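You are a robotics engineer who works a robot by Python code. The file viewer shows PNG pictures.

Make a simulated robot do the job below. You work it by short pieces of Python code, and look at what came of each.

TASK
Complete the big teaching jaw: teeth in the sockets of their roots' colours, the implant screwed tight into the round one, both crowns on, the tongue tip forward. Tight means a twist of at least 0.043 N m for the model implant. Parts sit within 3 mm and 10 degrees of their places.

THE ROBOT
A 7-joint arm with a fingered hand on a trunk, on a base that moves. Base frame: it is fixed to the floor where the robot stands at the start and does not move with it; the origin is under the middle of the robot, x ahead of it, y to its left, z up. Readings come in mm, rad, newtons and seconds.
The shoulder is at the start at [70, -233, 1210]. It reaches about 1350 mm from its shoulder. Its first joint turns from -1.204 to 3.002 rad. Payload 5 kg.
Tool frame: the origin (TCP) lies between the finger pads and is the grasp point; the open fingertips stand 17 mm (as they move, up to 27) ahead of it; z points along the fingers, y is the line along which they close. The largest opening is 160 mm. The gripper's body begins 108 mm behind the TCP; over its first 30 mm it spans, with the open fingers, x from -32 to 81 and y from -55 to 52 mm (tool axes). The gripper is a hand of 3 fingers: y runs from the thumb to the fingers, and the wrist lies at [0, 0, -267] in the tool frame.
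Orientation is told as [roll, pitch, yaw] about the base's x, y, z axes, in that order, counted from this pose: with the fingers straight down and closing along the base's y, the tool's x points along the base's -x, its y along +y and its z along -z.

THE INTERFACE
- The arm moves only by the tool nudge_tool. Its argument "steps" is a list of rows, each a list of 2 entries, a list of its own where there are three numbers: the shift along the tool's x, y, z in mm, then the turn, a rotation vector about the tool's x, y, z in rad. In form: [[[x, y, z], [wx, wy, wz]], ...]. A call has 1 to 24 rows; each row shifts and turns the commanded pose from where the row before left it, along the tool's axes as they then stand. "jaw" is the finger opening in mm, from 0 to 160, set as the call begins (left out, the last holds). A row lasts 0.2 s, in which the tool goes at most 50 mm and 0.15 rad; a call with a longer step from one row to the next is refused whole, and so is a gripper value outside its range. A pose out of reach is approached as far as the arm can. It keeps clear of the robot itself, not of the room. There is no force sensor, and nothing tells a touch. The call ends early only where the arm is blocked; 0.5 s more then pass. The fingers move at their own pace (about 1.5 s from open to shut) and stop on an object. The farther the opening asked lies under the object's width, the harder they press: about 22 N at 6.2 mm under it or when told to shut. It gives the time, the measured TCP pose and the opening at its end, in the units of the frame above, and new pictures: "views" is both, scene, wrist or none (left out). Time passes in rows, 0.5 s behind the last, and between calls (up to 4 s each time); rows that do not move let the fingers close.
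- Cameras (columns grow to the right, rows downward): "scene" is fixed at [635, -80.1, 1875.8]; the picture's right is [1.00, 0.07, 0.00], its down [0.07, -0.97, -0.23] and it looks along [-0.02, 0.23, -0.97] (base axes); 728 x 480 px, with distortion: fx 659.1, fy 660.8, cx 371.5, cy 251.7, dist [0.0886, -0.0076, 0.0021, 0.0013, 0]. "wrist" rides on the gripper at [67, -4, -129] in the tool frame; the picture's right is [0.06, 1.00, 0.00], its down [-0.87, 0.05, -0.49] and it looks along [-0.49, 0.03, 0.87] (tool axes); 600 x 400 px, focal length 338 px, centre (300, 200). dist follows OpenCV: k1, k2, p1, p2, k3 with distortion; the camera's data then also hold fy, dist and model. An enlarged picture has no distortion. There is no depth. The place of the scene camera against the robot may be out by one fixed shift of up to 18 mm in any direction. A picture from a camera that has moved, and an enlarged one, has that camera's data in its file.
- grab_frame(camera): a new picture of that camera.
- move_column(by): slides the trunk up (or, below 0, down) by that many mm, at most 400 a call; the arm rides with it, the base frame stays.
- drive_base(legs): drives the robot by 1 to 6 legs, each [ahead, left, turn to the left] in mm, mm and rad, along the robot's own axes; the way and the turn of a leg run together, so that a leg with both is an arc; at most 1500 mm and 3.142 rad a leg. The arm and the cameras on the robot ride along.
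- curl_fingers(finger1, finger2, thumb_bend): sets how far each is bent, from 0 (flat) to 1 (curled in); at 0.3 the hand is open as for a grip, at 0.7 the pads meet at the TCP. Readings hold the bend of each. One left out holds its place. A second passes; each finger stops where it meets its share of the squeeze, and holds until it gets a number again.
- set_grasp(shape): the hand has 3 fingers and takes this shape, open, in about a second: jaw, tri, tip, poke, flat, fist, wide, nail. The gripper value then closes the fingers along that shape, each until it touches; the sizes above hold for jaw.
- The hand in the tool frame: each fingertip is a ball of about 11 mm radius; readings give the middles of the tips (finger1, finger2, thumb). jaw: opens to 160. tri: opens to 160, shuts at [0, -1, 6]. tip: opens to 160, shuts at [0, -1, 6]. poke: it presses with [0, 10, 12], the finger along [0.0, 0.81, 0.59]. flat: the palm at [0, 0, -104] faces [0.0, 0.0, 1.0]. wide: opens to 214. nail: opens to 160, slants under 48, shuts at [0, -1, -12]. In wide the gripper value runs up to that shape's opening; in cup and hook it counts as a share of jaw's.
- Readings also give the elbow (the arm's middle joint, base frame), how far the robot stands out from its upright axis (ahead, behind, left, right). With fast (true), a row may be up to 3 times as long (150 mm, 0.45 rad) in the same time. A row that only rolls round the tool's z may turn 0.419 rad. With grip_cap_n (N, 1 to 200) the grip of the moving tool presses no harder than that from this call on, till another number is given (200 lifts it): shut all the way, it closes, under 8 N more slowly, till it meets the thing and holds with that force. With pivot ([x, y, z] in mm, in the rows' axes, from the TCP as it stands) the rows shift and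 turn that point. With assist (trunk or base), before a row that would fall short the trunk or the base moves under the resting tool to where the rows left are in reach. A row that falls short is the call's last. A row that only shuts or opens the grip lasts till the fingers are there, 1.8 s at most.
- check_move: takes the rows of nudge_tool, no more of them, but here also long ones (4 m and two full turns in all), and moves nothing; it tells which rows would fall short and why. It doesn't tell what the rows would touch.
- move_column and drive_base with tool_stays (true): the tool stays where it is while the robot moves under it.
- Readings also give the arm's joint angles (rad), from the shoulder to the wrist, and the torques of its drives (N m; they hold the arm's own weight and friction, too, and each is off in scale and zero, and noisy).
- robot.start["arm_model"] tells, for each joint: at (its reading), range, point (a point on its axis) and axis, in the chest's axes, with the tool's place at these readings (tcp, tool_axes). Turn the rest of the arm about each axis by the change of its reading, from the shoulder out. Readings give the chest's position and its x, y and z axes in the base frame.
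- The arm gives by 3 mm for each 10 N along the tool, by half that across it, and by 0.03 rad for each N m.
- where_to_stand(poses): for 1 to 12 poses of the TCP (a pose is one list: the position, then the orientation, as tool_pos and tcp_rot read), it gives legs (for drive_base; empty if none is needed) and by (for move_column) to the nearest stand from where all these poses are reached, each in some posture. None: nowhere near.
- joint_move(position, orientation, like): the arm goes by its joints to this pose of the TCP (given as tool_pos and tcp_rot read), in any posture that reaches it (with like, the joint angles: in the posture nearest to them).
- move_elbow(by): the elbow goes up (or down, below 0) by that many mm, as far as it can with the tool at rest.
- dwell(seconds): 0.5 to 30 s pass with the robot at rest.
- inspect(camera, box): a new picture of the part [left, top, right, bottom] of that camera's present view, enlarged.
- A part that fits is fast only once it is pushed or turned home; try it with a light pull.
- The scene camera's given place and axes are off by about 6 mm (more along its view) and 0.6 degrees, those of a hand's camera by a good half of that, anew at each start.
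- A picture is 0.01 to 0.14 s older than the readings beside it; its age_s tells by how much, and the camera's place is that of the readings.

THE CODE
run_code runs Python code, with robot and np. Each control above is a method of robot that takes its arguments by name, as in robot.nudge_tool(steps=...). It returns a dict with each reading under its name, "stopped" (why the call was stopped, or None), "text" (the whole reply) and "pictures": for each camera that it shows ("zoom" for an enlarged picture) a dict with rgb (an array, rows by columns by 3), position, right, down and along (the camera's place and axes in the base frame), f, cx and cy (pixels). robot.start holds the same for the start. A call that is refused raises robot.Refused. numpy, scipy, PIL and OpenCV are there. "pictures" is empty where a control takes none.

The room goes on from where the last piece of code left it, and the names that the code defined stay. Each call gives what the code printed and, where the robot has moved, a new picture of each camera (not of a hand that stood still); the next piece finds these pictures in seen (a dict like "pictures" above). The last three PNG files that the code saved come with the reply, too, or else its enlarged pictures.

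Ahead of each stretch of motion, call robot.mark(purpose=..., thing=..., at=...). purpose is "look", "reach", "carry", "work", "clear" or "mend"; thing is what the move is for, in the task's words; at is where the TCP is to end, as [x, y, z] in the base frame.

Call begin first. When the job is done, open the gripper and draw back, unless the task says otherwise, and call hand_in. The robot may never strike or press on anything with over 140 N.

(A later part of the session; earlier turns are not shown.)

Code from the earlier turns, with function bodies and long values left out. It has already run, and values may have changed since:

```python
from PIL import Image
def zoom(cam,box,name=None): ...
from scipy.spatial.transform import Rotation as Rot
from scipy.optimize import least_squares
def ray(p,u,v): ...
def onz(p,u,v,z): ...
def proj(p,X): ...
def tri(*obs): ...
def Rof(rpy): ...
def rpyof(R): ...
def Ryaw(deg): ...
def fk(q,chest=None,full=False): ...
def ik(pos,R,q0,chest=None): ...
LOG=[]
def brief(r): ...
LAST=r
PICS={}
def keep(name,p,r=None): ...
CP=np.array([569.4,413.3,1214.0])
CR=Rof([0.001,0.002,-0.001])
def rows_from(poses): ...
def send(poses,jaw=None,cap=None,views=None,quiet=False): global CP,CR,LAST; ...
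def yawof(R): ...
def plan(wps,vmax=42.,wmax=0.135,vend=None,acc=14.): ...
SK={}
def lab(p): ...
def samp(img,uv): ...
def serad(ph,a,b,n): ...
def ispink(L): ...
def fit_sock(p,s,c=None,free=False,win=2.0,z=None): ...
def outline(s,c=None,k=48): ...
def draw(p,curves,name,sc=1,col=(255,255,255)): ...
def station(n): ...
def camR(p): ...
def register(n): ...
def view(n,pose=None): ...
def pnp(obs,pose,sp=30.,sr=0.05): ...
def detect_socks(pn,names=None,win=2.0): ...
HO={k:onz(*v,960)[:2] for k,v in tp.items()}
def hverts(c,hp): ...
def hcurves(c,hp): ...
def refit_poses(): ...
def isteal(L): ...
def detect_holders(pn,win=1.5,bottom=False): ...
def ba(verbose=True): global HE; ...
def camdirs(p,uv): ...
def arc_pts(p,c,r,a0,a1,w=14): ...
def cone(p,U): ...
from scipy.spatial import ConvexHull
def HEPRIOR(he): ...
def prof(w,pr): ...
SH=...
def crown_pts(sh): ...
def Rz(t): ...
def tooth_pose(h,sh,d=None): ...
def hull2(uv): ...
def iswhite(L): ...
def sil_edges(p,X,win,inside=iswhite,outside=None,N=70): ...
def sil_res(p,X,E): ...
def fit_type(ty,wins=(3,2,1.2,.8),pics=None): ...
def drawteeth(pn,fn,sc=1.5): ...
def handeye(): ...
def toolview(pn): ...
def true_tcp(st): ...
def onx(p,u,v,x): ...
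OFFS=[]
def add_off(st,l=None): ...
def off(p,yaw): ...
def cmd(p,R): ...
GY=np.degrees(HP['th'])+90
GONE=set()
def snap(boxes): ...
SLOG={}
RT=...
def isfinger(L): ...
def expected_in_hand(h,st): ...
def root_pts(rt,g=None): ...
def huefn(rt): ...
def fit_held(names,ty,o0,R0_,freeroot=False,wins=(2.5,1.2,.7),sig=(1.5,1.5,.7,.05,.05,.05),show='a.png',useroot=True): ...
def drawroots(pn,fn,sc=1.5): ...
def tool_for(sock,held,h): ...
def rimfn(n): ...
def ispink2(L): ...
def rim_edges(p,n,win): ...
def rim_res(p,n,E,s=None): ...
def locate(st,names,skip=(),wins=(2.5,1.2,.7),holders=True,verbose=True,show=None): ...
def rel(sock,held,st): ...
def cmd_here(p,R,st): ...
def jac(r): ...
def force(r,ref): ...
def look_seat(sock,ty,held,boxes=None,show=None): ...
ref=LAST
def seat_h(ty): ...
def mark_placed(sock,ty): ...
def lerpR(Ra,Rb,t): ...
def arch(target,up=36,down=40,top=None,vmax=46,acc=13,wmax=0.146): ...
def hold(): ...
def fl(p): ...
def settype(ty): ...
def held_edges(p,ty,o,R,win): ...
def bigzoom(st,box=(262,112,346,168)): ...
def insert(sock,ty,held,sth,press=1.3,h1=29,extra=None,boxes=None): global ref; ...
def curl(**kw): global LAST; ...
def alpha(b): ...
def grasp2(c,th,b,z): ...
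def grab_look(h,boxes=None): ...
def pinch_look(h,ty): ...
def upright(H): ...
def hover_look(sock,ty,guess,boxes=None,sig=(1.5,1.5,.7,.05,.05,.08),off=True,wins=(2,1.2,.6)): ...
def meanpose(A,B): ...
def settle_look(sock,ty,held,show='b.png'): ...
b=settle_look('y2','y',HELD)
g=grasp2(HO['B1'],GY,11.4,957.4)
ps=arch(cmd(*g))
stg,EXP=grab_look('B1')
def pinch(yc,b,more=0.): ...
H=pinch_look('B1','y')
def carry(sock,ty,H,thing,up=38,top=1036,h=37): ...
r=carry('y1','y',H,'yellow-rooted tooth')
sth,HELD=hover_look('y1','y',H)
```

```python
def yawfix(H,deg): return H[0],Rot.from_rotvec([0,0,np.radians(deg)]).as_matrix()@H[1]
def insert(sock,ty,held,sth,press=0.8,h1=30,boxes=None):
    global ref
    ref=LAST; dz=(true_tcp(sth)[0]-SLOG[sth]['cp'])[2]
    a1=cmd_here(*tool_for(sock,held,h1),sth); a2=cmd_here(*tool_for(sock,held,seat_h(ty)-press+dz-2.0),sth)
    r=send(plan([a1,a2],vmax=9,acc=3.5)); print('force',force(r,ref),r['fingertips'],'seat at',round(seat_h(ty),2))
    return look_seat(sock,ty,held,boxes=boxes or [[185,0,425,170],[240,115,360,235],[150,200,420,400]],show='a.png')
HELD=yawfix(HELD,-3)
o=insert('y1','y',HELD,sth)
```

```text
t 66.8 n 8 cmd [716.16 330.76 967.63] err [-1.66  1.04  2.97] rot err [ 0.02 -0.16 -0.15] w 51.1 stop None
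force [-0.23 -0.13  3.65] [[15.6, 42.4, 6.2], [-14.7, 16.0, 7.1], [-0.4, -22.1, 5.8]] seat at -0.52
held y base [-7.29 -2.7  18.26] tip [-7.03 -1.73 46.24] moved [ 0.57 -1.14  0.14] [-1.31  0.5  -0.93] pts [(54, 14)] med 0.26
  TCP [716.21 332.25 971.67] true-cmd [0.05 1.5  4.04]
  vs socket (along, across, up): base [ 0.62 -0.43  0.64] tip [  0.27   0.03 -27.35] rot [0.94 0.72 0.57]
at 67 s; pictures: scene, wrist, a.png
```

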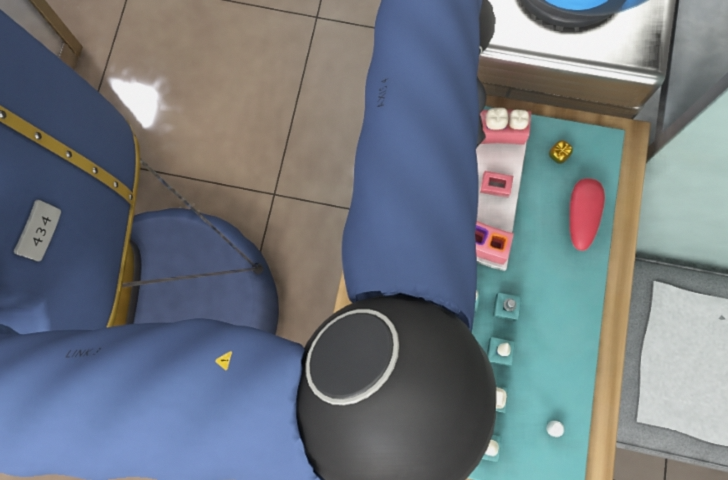

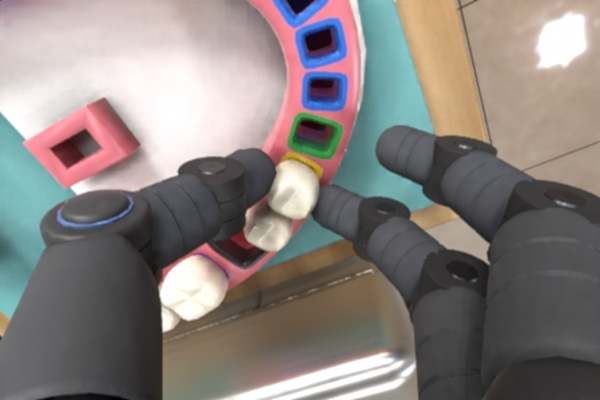

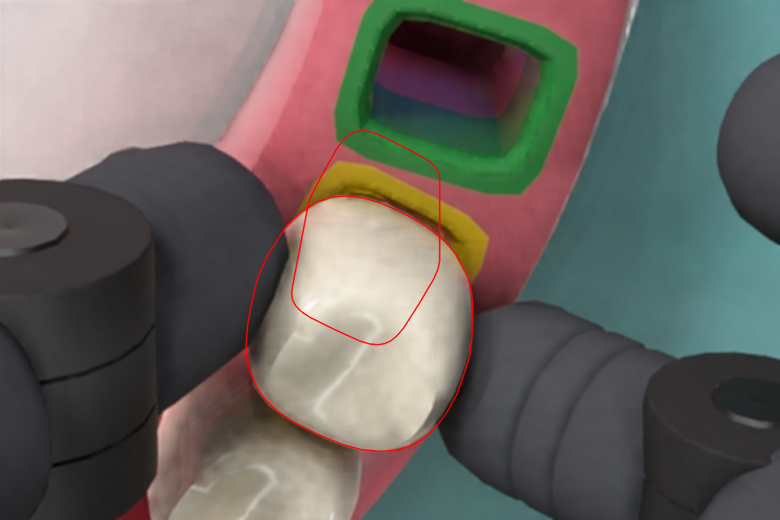

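```python
robot.mark(purpose='clear',thing='yellow-rooted tooth',at=fl(CP))
r=curl(finger2=0.62,thumb_bend=0.63); b=settle_look('y1','y',HELD); mark_placed('y1','y')
assert b[0][2]<1.0
g=grasp2(HO['C2'],GY,10.3,958.4)
robot.mark(purpose='reach',thing='green-rooted tooth',at=fl(g[0]))
ps=arch(cmd(*g)); print(len(ps)); r=send(ps); print(r['bend'],r['fingertips'])
stg,EXP=grab_look('C2')
```

```text
t 68.1 bend [0.54, 0.62, 0.63] tips [[15.6, 42.4, 6.2], [-15.3, 26.8, 5.3], [-0.5, -26.3, 4.0]] w 54.9 None
held y base [-7.37 -2.4  19.02] tip [-6.76 -1.64 47.01] moved [-0.87 -0.55  0.97] [-0.7   0.94 -1.84] pts [(79, 12)] med 0.4
settled; seat at -0.52
  vs socket (along, across, up): base [ 0.79 -0.09 -1.47] tip [  0.22   0.   -29.47] rot [0.22 1.17 1.83]
14
t 71.2 n 14 cmd [699.23 -41.28 956.48] err [-1.93 -0.42  1.62] rot err [ 0.04  0.05 -0.16] w 55.2 stop None
[0.54, 0.62, 0.63] [[15.6, 42.4, 6.2], [-15.3, 26.8, 5.3], [-0.5, -26.3, 4.0]]
W36 rims [] hold 91 teeth 5 med 0.28 vs reading [0.79 1.25 1.38] [ 0.12 -0.17 -0.04] 
   TCP [698.12 -39.76 958.73] [ -0.01   0.12 105.19] true-cmd [-1.11  1.53  2.25] [-0.   -0.03 -0.23]
in hand [-7.23 -1.01 19.98] yaw -22.4
at 71 s; pictures: scene, wrist, b.png, a.png
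```

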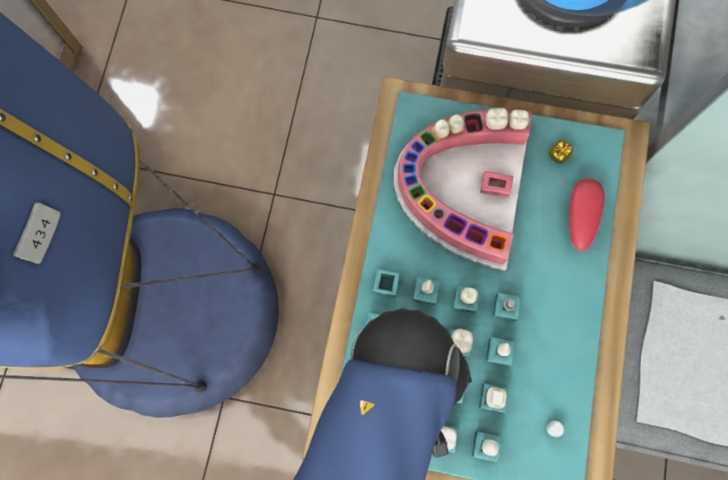

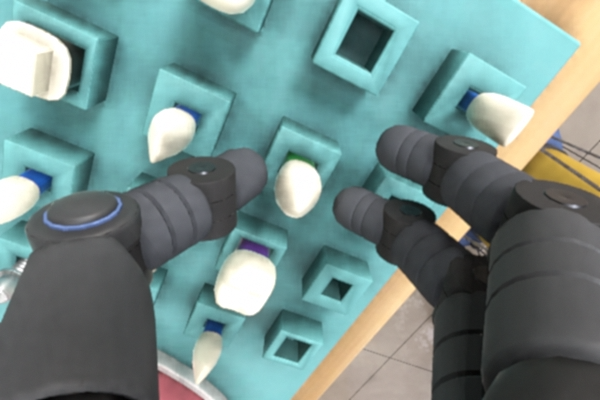

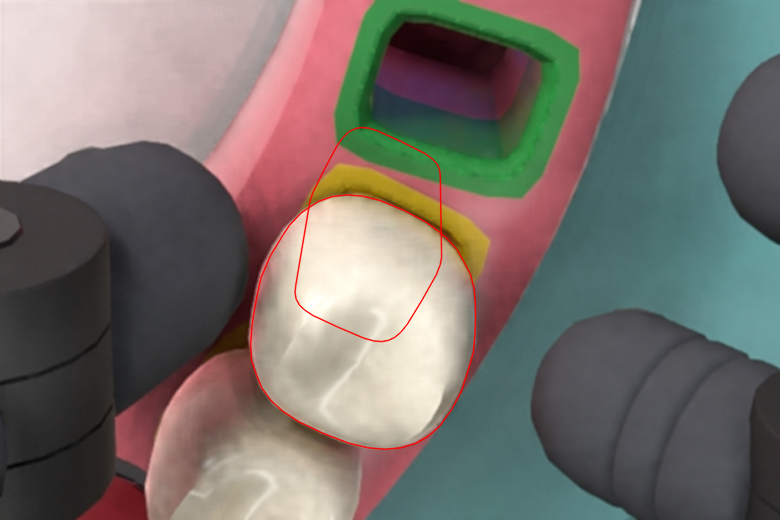

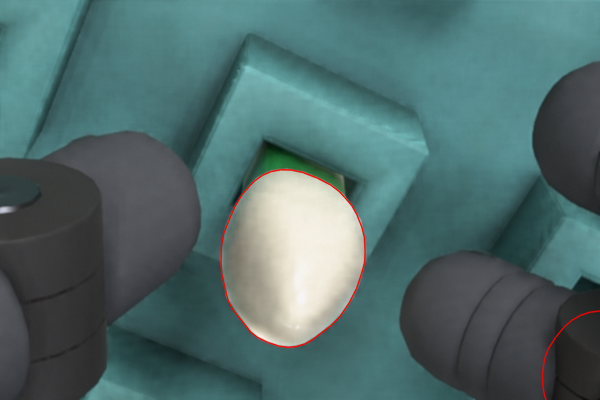

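```python
STUMP=[stg+'y']; keep(STUMP[0],zoom('wrist',[0,0,135,120],'b.png'))
r=pinch(EXP[0][1],10.3); H=pinch_look('C2','g')
```

```text
t 72.4 bend [0.54, 0.68, 0.66] tips [[15.6, 42.4, 6.2], [-14.9, 14.6, 6.7], [-0.3, -19.0, 5.4]] w 48.2 None
holder axis in hand [-7.23 -1.17 19.99]
held g base [-7.42 -2.06 19.95] tip [-6.87 -1.35 47.94] moved [-0.46 -1.25 -0.03] [-1.41  1.21  5.11] pts [(74, 3)] med 0.16
at 72 s; pictures: scene, wrist, b.png, a.png
```

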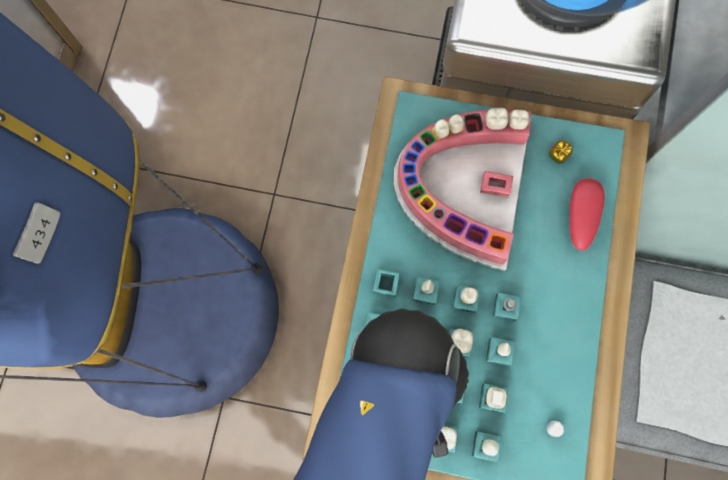

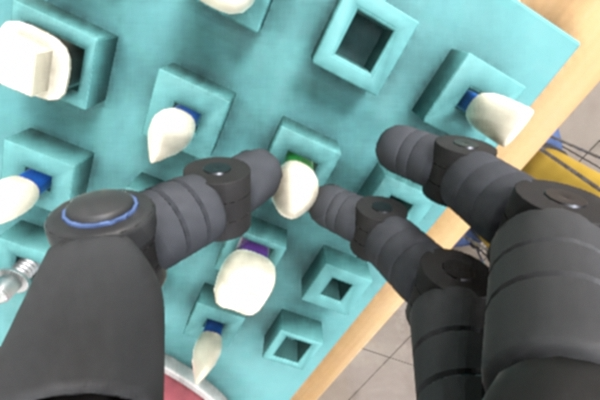

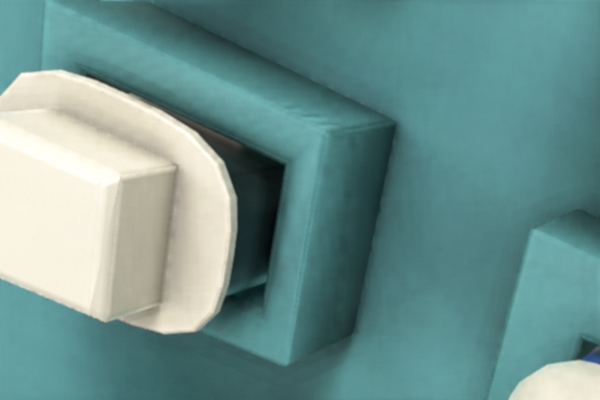

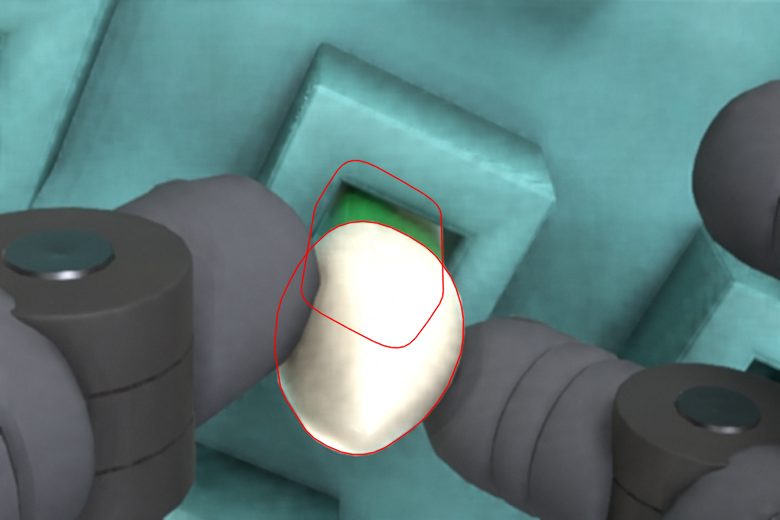

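```python
GONE.add('C2')
r=carry('g+','g',upright(H),'green-rooted tooth')
sth,HELD=hover_look('g+','g',H)
```

```text
t 75.4 n 13 cmd [ 698.88  317.37 1008.33] err [ 1.02 -0.37  5.07] rot err [ 0.22 -0.06 -0.06] w 47.0 stop None
[0.54, 0.68, 0.67] [[15.6, 42.4, 6.2], [-14.4, 15.1, 5.8], [0.1, -17.8, 4.3]]
W38 rims [('g+', 50), ('b1', 54), ('b2', 52), ('b3', 52), ('b4', 38)] hold 0 teeth 0 med 0.12 vs reading [-0.32  0.01 -0.78] [-0.02  0.02 -0.11] 
   TCP [ 698.96  317.23 1012.26] [ 0.08 -0.2  66.32] true-cmd [ 0.08 -0.13  3.93] [ 0.15 -0.01 -0.15]
held g base [-8.37 -2.58 19.83] tip [-8.06 -1.44 47.81] moved [-0.83 -0.73 -0.11] [-0.88 -0.5  -0.17] pts [(2, 1), (0, 1)] med 0.35
  vs socket (along, across, up): base [ 0.99 -1.01 39.6 ] tip [ 0.26 -0.06 11.63] rot [ 1.94  1.49 -0.05]
at 75 s; pictures: scene, wrist, b.png, a.png
```

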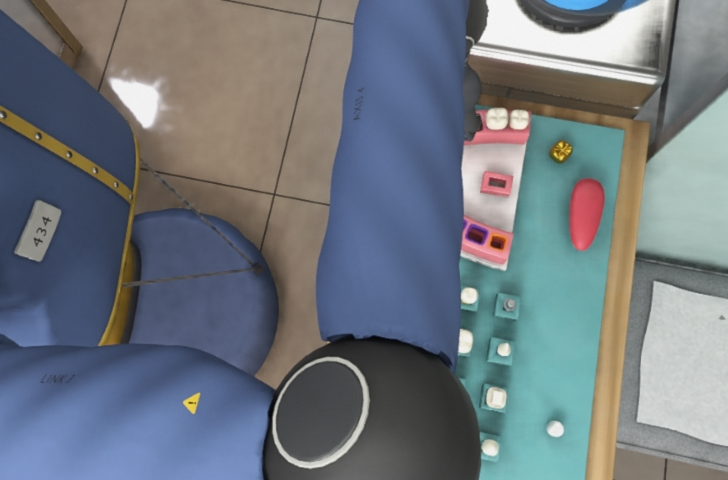

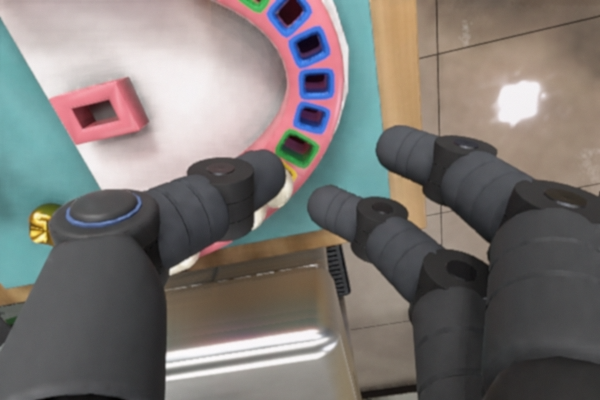

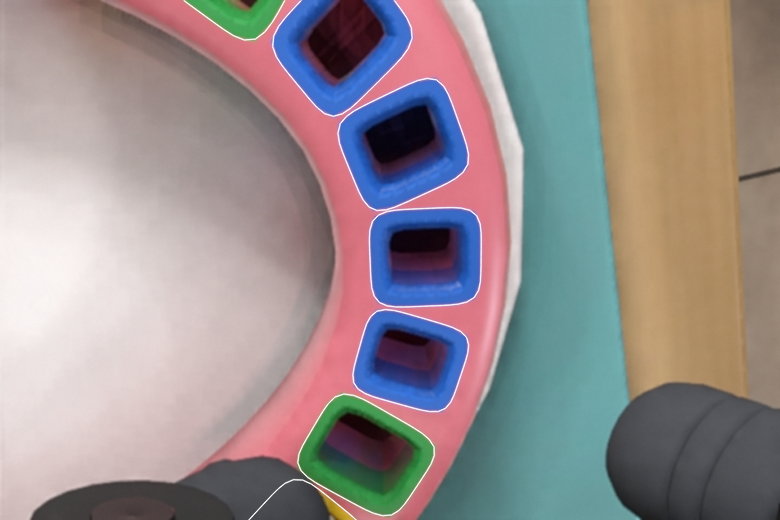

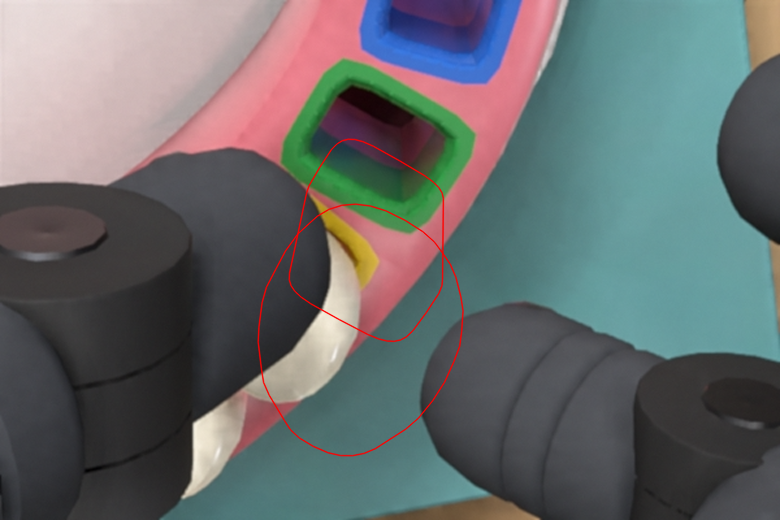

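```python
OFFS[:]=[o for o in OFFS if o[4] not in (sth,'W28')]
robot.mark(purpose='mend',thing='green-rooted tooth',at=[698,-40,1020])
ps=plan([([698,150,1030],Ryaw(88)),cmd([698,-40,1022],Ryaw(105))]); r=send(ps)
```

```text
t 78.3 n 12 cmd [ 698.58  -41.69 1019.93] err [-0.58 -0.31  1.37] rot err [ 0.18 -0.04  0.17] w 47.0 stop None
at 78 s; pictures: scene, wrist
```

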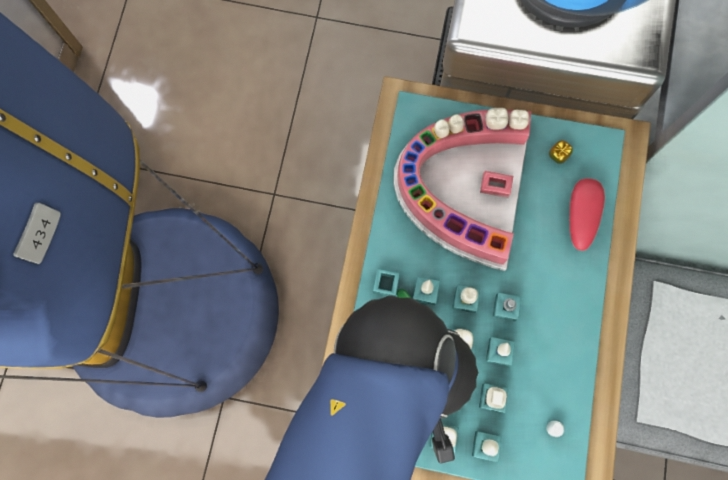

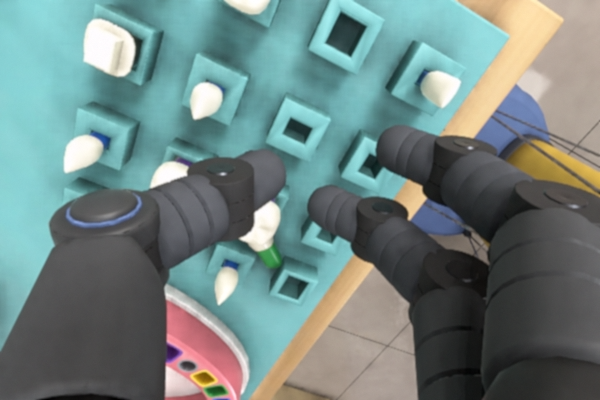

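```python
st,nm=snap([[215,190,335,300],[40,0,300,200],[250,0,500,200],[150,200,400,400]])
p,R=locate(st,nm[1:]); add_off(st); stF=st
STUMP.append(st+'y'); keep(STUMP[-1],zoom('wrist',[70,0,175,95],'c.png'))
Image.fromarray(PICS[nm[0]]['rgb']).save('a.png')
keep('Sg',zoom('scene',[365,260,455,320],'b.png'))
```

```text
W39 rims [('g-', 32), ('y-', 43), ('rnd', 36), ('pu1', 25)] hold 156 teeth 6 med 0.32 vs reading [0.9  0.92 0.2 ] [-0.08 -0.03 -0.05] 
   TCP [ 698.2   -41.01 1021.89] [ -0.11  -0.08 105.22] true-cmd [-0.38  0.68  1.95] [ 0.14 -0.05  0.08]
at 78 s; pictures: c.png, a.png, b.png
```

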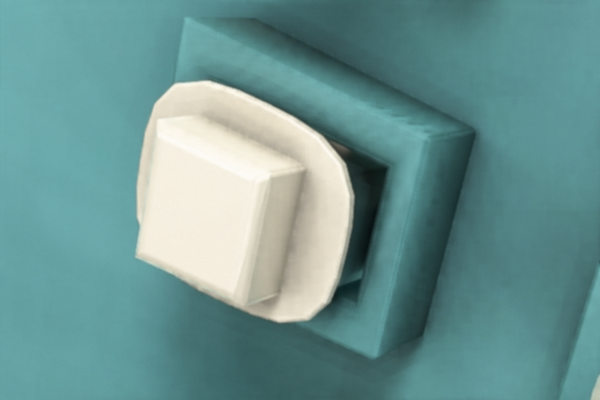

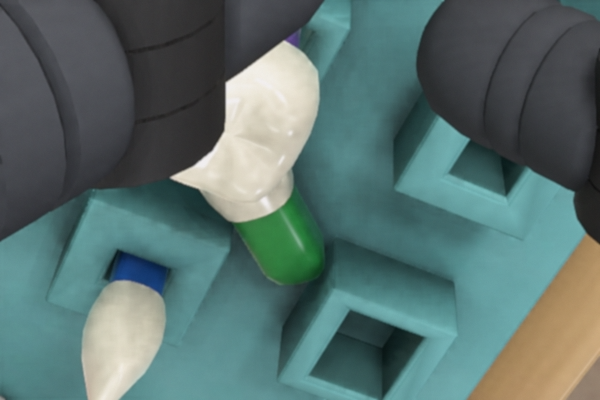

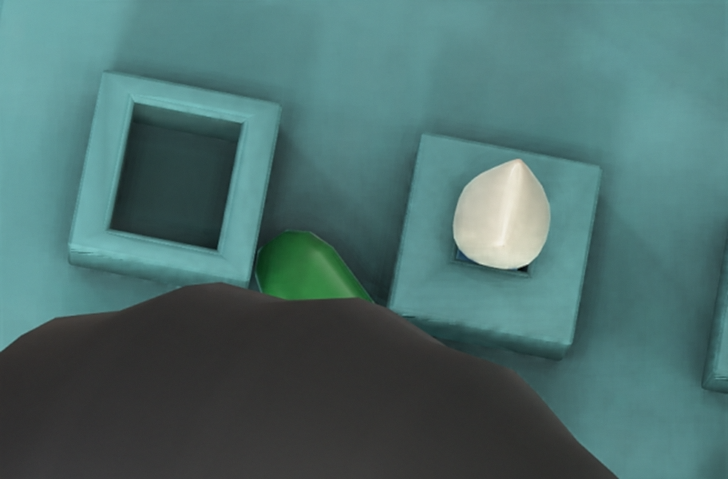

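```python
r=curl(finger2=0.63,thumb_bend=0.64)
g=grasp2(HO['D1'],GY,8.5,952.4)
robot.mark(purpose='reach',thing='blue-rooted tooth',at=fl(g[0]))
a=cmd(*g); ps=plan([(a[0]+[0,0,42],a[1]),a],vmax=35,acc=10); r=send(ps); print(r['bend'],r['fingertips'])
stg,EXP=grab_look('D1')
keep('Sh',zoom('scene',[372,270,452,335],'b.png'))
```

```text
t 79.2 bend [0.54, 0.63, 0.64] tips [[15.6, 42.4, 6.2], [-14.5, 25.2, 6.3], [0.0, -24.3, 4.9]] w 52.7 None
t 81.3 n 8 cmd [631.61 -99.08 950.49] err [-1.11 -0.42  3.21] rot err [-0.06  0.25 -0.2 ] w 52.7 stop None
[0.54, 0.63, 0.64] [[15.6, 42.4, 6.2], [-14.5, 25.2, 6.3], [0.0, -24.3, 4.9]]
W40 rims [] hold 79 teeth 4 med 0.19 vs reading [ 0.74 -0.    0.49] [ 0.08 -0.15  0.01] 
   TCP [631.39 -98.28 954.1 ] [  0.18   0.   107.47] true-cmd [-0.22  0.8   3.61] [ 0.03  0.17 -0.33]
in hand [-8.14 -0.42 15.52] yaw -24.7
at 81 s; pictures: scene, wrist, a.png, b.png
```

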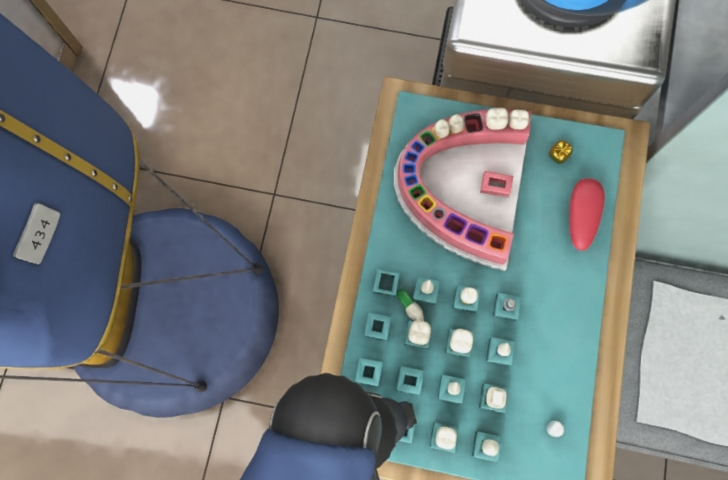

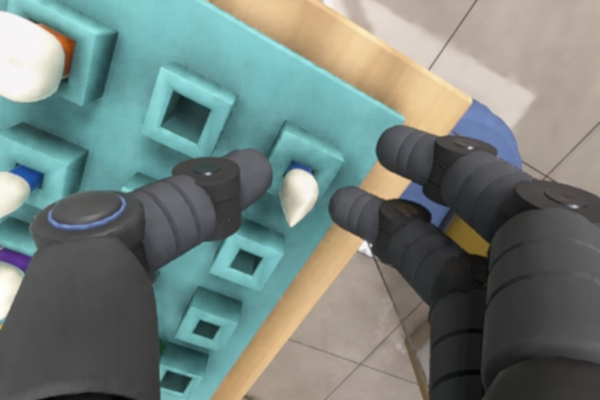

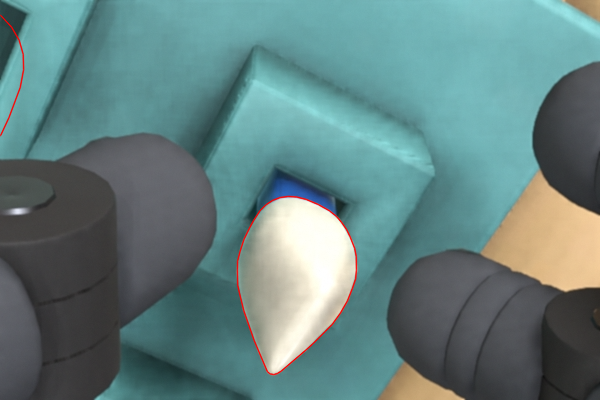

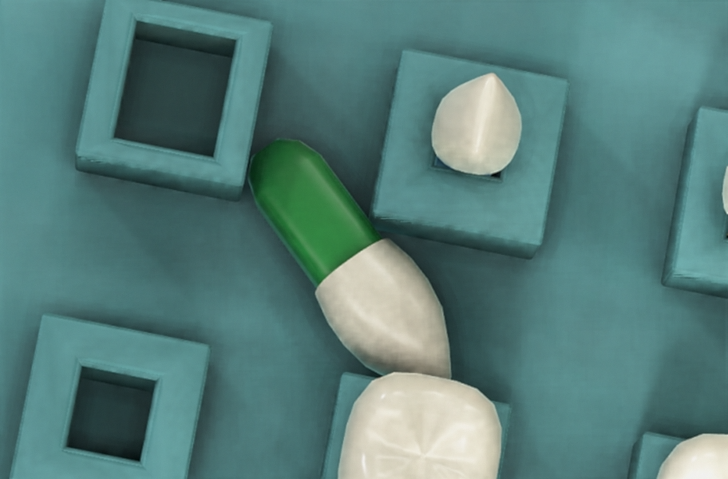

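```python
OFFS.pop()
r=send([(CP+[0,0,-1.5],CR)])
r=pinch(EXP[0][1],8.5,more=8); print(r['joint torques'],LOG[-2]['r']['joint torques']); H=pinch_look('D1','b')
```

```text
t 81.8 n 1 cmd [631.61 -99.08 948.99] err [ 0.29 -0.82  1.91] rot err [-0.06  0.25 -0.2 ] w 52.7 stop None
t 83.0 bend [0.54, 0.67, 0.7] tips [[15.6, 42.4, 6.2], [-14.8, 15.6, 6.3], [0.4, -13.8, 6.6]] w 42.8 None
[29.35, -14.02, 10.41, -1.64, 0.04, -0.14, -0.33] [30.6, -14.06, 11.55, -2.53, 0.22, -0.75, -0.46]
holder axis in hand [-8.4  -0.02 13.43]
held b base [-8.59  0.78 13.43] tip [-8.4   0.51 41.43] moved [-0.24  0.83  0.01] [0.31 0.4  5.76] pts [(63, 1)] med 0.08
at 83 s; pictures: scene, wrist, a.png
```

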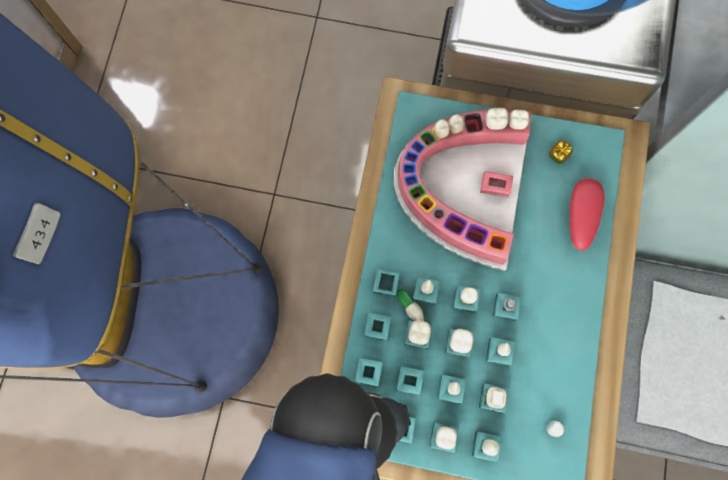

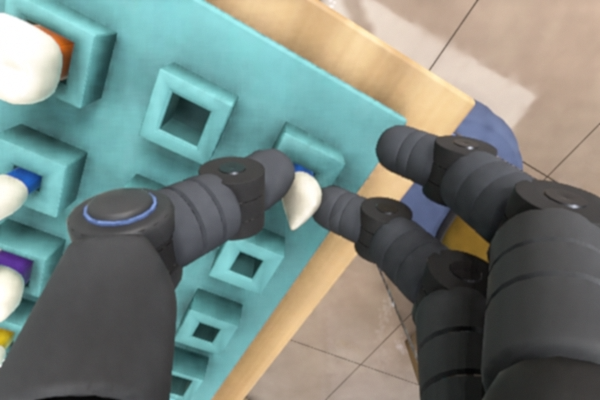

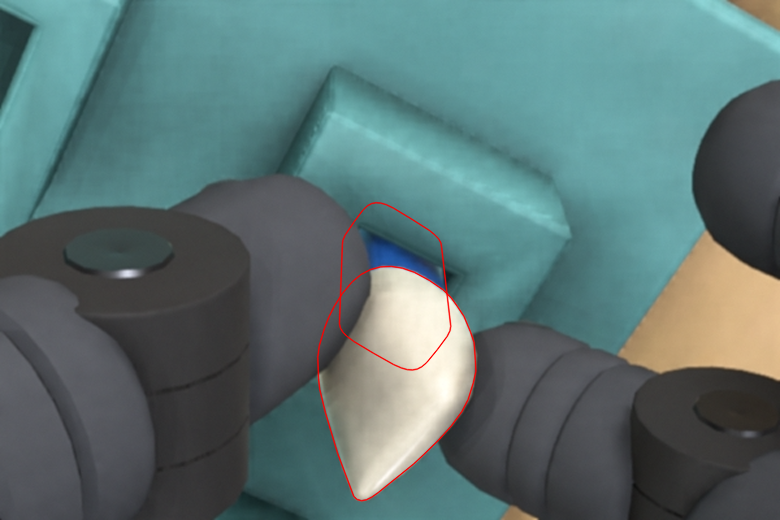

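```python
robot.mark(purpose='carry',thing='blue-rooted tooth',at=fl(tool_for('b2',H,4)[0]))
r=send(plan([(CP+[0,0,12],CR)],vmax=8,acc=4)); print(r['bend'],r['fingertips'])
def inhand(ty,H,useroot=True,show='a.png'):
    settype(ty); st,nm=snap([[240,120,360,240]]); return fit_held(nm,ty,*H,useroot=useroot,sig=(1.5,1.5,1.5,.04,.04,.1),show=show)
H1=inhand('b',H,False,'b.png')
r=robot.dwell(seconds=2); LAST=r; print(r['bend'],r['fingertips'])
H2=inhand('b',H1,False)
```

```text
t 84.1 n 4 cmd [631.61 -99.08 960.99] err [-0.41 -0.02  1.51] rot err [ 0.03  0.16 -0.2 ] w 40.8 stop None
[0.54, 0.66, 0.7] [[15.6, 42.4, 6.2], [-14.6, 18.9, 6.9], [0.0, -12.3, 5.3]]
held b base [-8.31  2.21 13.12] tip [-7.44 -0.47 40.98] moved [ 0.09  2.08 -0.28] [4.99 1.29 2.09] pts [(68, 12)] med 0.12
[0.54, 0.66, 0.7] [[15.6, 42.4, 6.2], [-14.6, 18.9, 6.9], [0.0, -12.3, 5.3]]
held b base [-8.32  2.21 13.14] tip [-7.45 -0.62 40.98] moved [0.   0.03 0.02] [ 0.31 -0.08  0.7 ] pts [(68, 12)] med 0.12
at 86 s; pictures: scene, wrist, b.png, a.png
```

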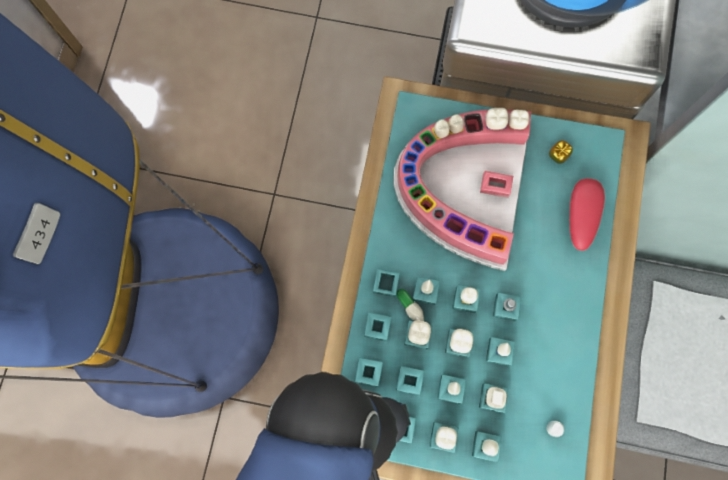

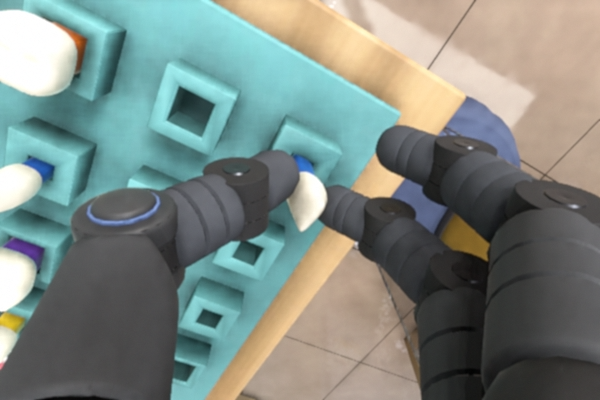

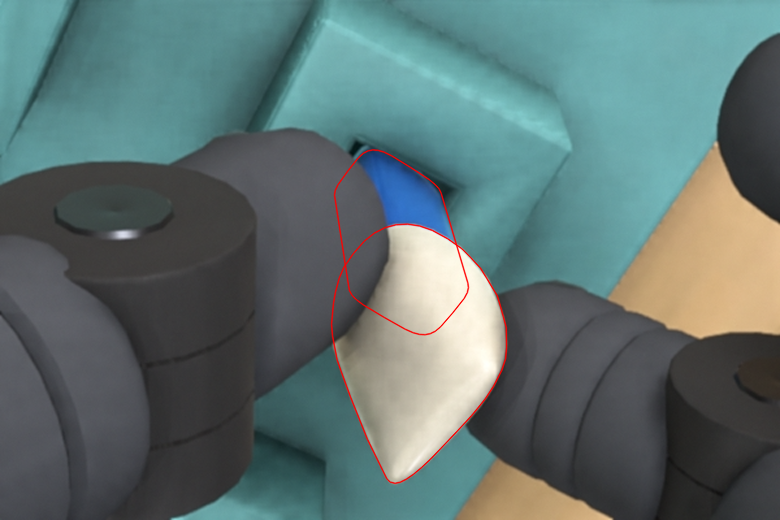

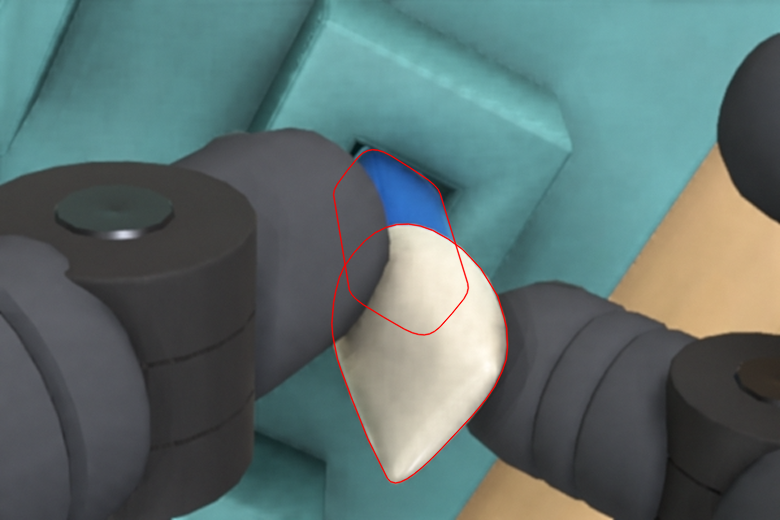

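```python
r=send(plan([(CP+[0,0,13],CR)],vmax=8,acc=4)); print(r['bend'],r['fingertips'])
H3=inhand('b',H2,True)
```

```text
t 87.2 n 4 cmd [631.61 -99.08 973.99] err [-0.51 -0.72  2.01] rot err [-0.03  0.14 -0.2 ] w 40.9 stop None
[0.54, 0.66, 0.7] [[15.6, 42.4, 6.2], [-14.6, 18.9, 6.9], [0.0, -12.3, 5.3]]
held b base [-8.1   2.33 13.53] tip [-6.08 -0.33 41.33] moved [-0.07  0.08  0.39] [-0.32  2.31  0.57] pts [(69, 31)] med 0.14
at 87 s; pictures: scene, wrist, a.png
```

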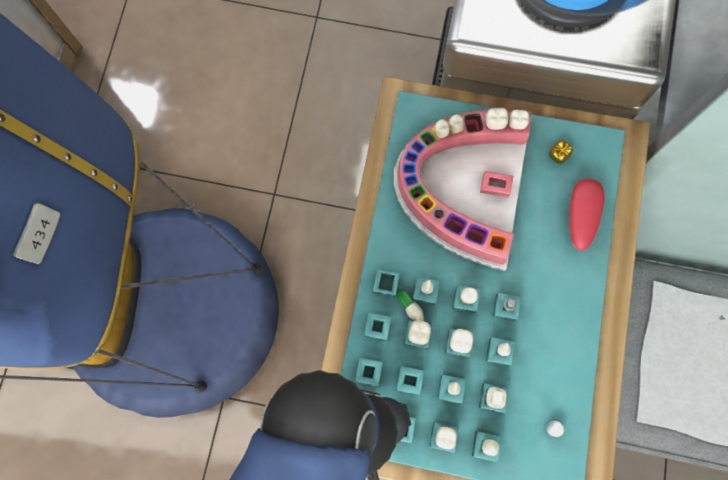

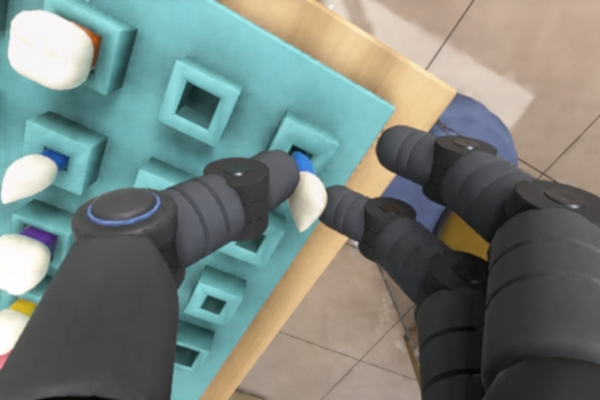

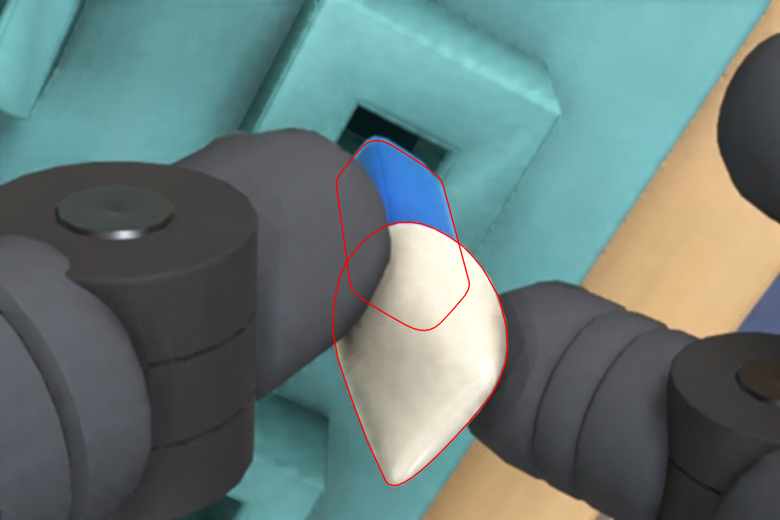

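```python
RG=dict(Ls=21.,Lm=26.,Lr=29.5,sm=0.85,st=0.55,t=4.5)
def root_pts(rt,g=None):
    g=g or RG; n=g['t']; ph=np.linspace(0,2*np.pi,32,endpoint=False)
    cs=np.sign(np.cos(ph))*np.abs(np.cos(ph))**(2/n); sn=np.sign(np.sin(ph))*np.abs(np.sin(ph))**(2/n); dz=rt.get('dz',0.)
    return np.concatenate([np.c_[s*rt['ra']*cs,s*rt['rb']*sn,np.full(32,z)] for z,s in((dz,1),(dz-g['Ls'],1),(dz-g['Lm'],g['sm']),(dz-g['Lr'],g['st']))])
for ty in SH: RT[ty]['dz']=938.7-SH[ty]['z0']
def settype(ty): pass
register('Sh'); register('Sg')
def lying(o,az,el,roll):
    z=np.array([np.cos(az)*np.cos(el),np.sin(az)*np.cos(el),np.sin(el)]); y=np.cross([0,0,1],z); y/=np.linalg.norm(y); x=np.cross(y,z)
    return np.array(o,float),np.c_[x,y,z]@Rz(roll)
b0=onz(view('Sh'),352,264,918); t0=onz(view('Sh'),275,147,915); print(b0,t0)
x=np.r_[b0,np.arctan2(*(b0-t0)[1::-1]),0.08,0.,21,26,29.5,.85,.55]
fg=huefn(RT['g']); isw2=lambda L:(L[...,0]>42)&(np.hypot(L[...,1],L[...,2]-4)<13)&(L[...,1]>-8)
def fit_lying(x,pics,freeroot=False,wins=(3,2,1.2,.7)):
    def un(y):
        g=dict(RG); 
        if freeroot: g.update(Ls=y[6],Lm=y[7],Lr=y[8],sm=y[9],st=y[10])
        o,R=lying(y[:3],*y[3:6]); return crown_pts(SH['g'])@R.T+o,root_pts(RT['g'],g)@R.T+o,g
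    x00=x.copy()
    for win in wins:
        C,Q,g=un(x); ob=[]
        for pn in pics:
            p=view(pn); Ec,mp=sil_edges(p,C,win,inside=isw2,outside=isteal,N=120); Er,mr=sil_edges(p,Q,win,inside=fg,outside=lambda S:~fg(S)&~isw2(S),N=160); ob.append((p,Ec,Er,mp))
        def res(y):
            C,Q,g=un(y); r=[]
            for p,Ec,Er,mp in ob:
                if len(Ec): r.append(sil_res(p,C,Ec)*mp/.2)
                if len(Er): r.append(sil_res(p,Q,Er)*mp/.2)
            r=np.concatenate(r); r=np.sign(r)*np.sqrt(2*(np.sqrt(1+r*r)-1))
            return np.r_[r,(y-x00)/np.array([10,10,3,.5,.1,.15,2,2,2,.1,.1])[:len(y)]]
        x=least_squares(res,x,x_scale=np.array([1,1,1,.03,.03,.05,1,1,1,.05,.05])[:len(x)],max_nfev=25).x
    C,Q,g=un(x); print('base',x[:3],'az,el,roll',np.degrees(x[3:6]),x[6:],'lowest',C[:,2].min(),Q[:,2].min(),[(len(o[1]),len(o[2])) for o in ob])
    for pn,fn in zip(pics,('a.png','b.png')):
        p=view(pn); cv=[]
        for X in(C,Q): v=ConvexHull(proj(p,X)).vertices; cv.append(X[np.r_[v,v[0]]])
        draw(p,cv,fn,1.2,col=(255,0,0))
    return x,g
XL,g_=fit_lying(x,['Sh',stF+'a'],True); RG.update(g_)
H3=inhand('b',H2,True,'c.png')
```

```text
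[692.53  74.44 918.  ] [676.04  97.53 915.  ]
base [692.65  73.85 917.46] az,el,roll [-51.54   7.22   2.03] [21.59 26.21 29.53  0.83  0.49] lowest 908.4947941072485 908.6391118171216 [(31, 118), (25, 89)]
held b base [-8.28  2.39 13.67] tip [-6.28 -0.31 43.01] moved [-0.21  0.12  0.54] [-0.52  2.06  0.49] pts [(68, 33)] med 0.14
at 87 s; pictures: a.png, b.png, c.png
```

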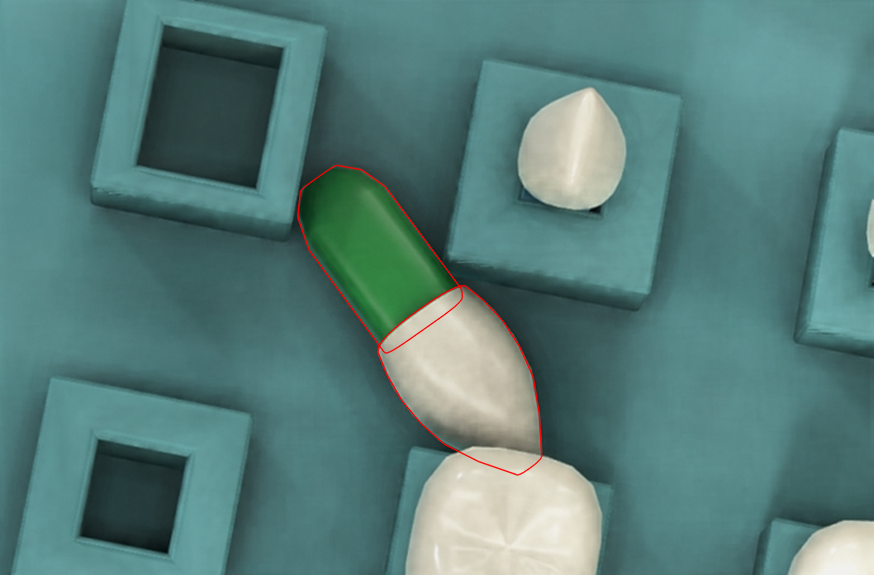

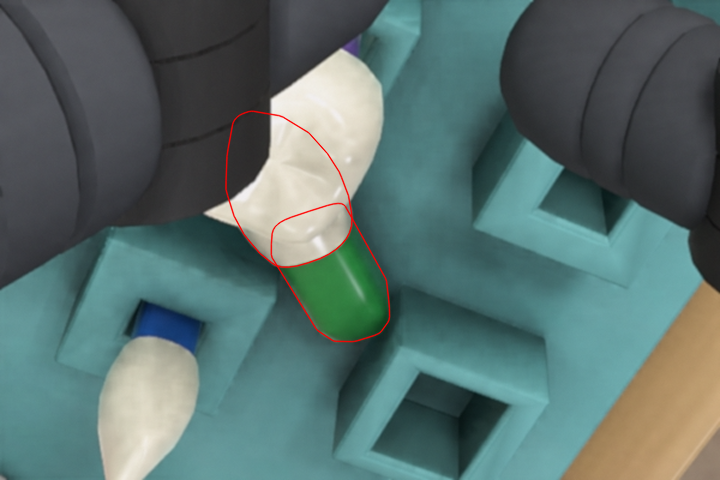

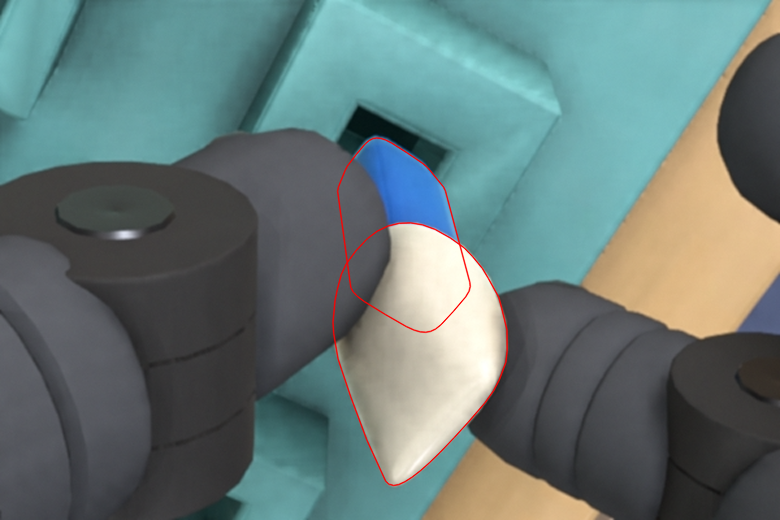

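```python
GONE.add('D1')
def carry(sock,ty,H,thing,up=42,top=1034,h=38,vmax=40,acc=9):
    robot.mark(purpose='carry',thing=thing,at=fl(tool_for(sock,H,4)[0]))
    ps=arch(cmd(*tool_for(sock,H,h)),up=up,down=10,top=top,vmax=vmax,acc=acc); r=send(ps); print(r['bend'],r['fingertips']); return r
r=carry('b1','b',H3,'blue-rooted tooth',up=18)
def hover_look(sock,ty,guess,boxes=None,sig=(1.5,1.5,1.,.05,.05,.08),off=True,wins=(2,1.2,.6)):
    st,nm=snap(boxes or [[185,0,425,170],[240,120,360,240],[150,200,420,400],[262,128,346,196]])
    p,R=locate(st,[nm[0],nm[2]],holders=False,show='b.png')
    if off and abs((p-CP)[2]-1.9)<1.2: add_off(st)
    H=fit_held([nm[1],nm[3]],ty,*guess,sig=sig,wins=wins); rel(sock,H,st); return st,H
sth,HELD=hover_look('b1','b',H3)
```

```text
t 90.8 n 16 cmd [ 692.52  299.53 1001.84] err [0.98 1.27 1.26] rot err [-0.21  0.06  0.18] w 40.9 stop None
[0.54, 0.66, 0.7] [[15.6, 42.4, 6.2], [-14.6, 18.9, 6.9], [0.0, -12.3, 5.3]]
W46 rims [('b1', 36), ('b2', 51), ('b3', 53), ('b4', 56), ('g-', 32)] hold 0 teeth 0 med 0.11 vs reading [ 0.74 -0.93  0.47] [-0.06 -0.03 -0.1 ] 
   TCP [ 694.08  301.37 1003.94] [ 5.33 -3.68 87.09] true-cmd [1.55 1.83 2.1 ] [-0.25  0.07  0.  ]
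held b base [-8.44  2.42 14.15] tip [-6.15 -0.45 43.45] moved [-0.24  0.08  0.48] [0.35 0.53 0.41] pts [(60, 43), (24, 23)] med 0.15
  vs socket (along, across, up): base [ 2.14 -0.58 37.8 ] tip [ 1.89 -0.91  8.27] rot [-0.64  0.5  -0.49]
at 91 s; pictures: scene, wrist, b.png, a.png
```

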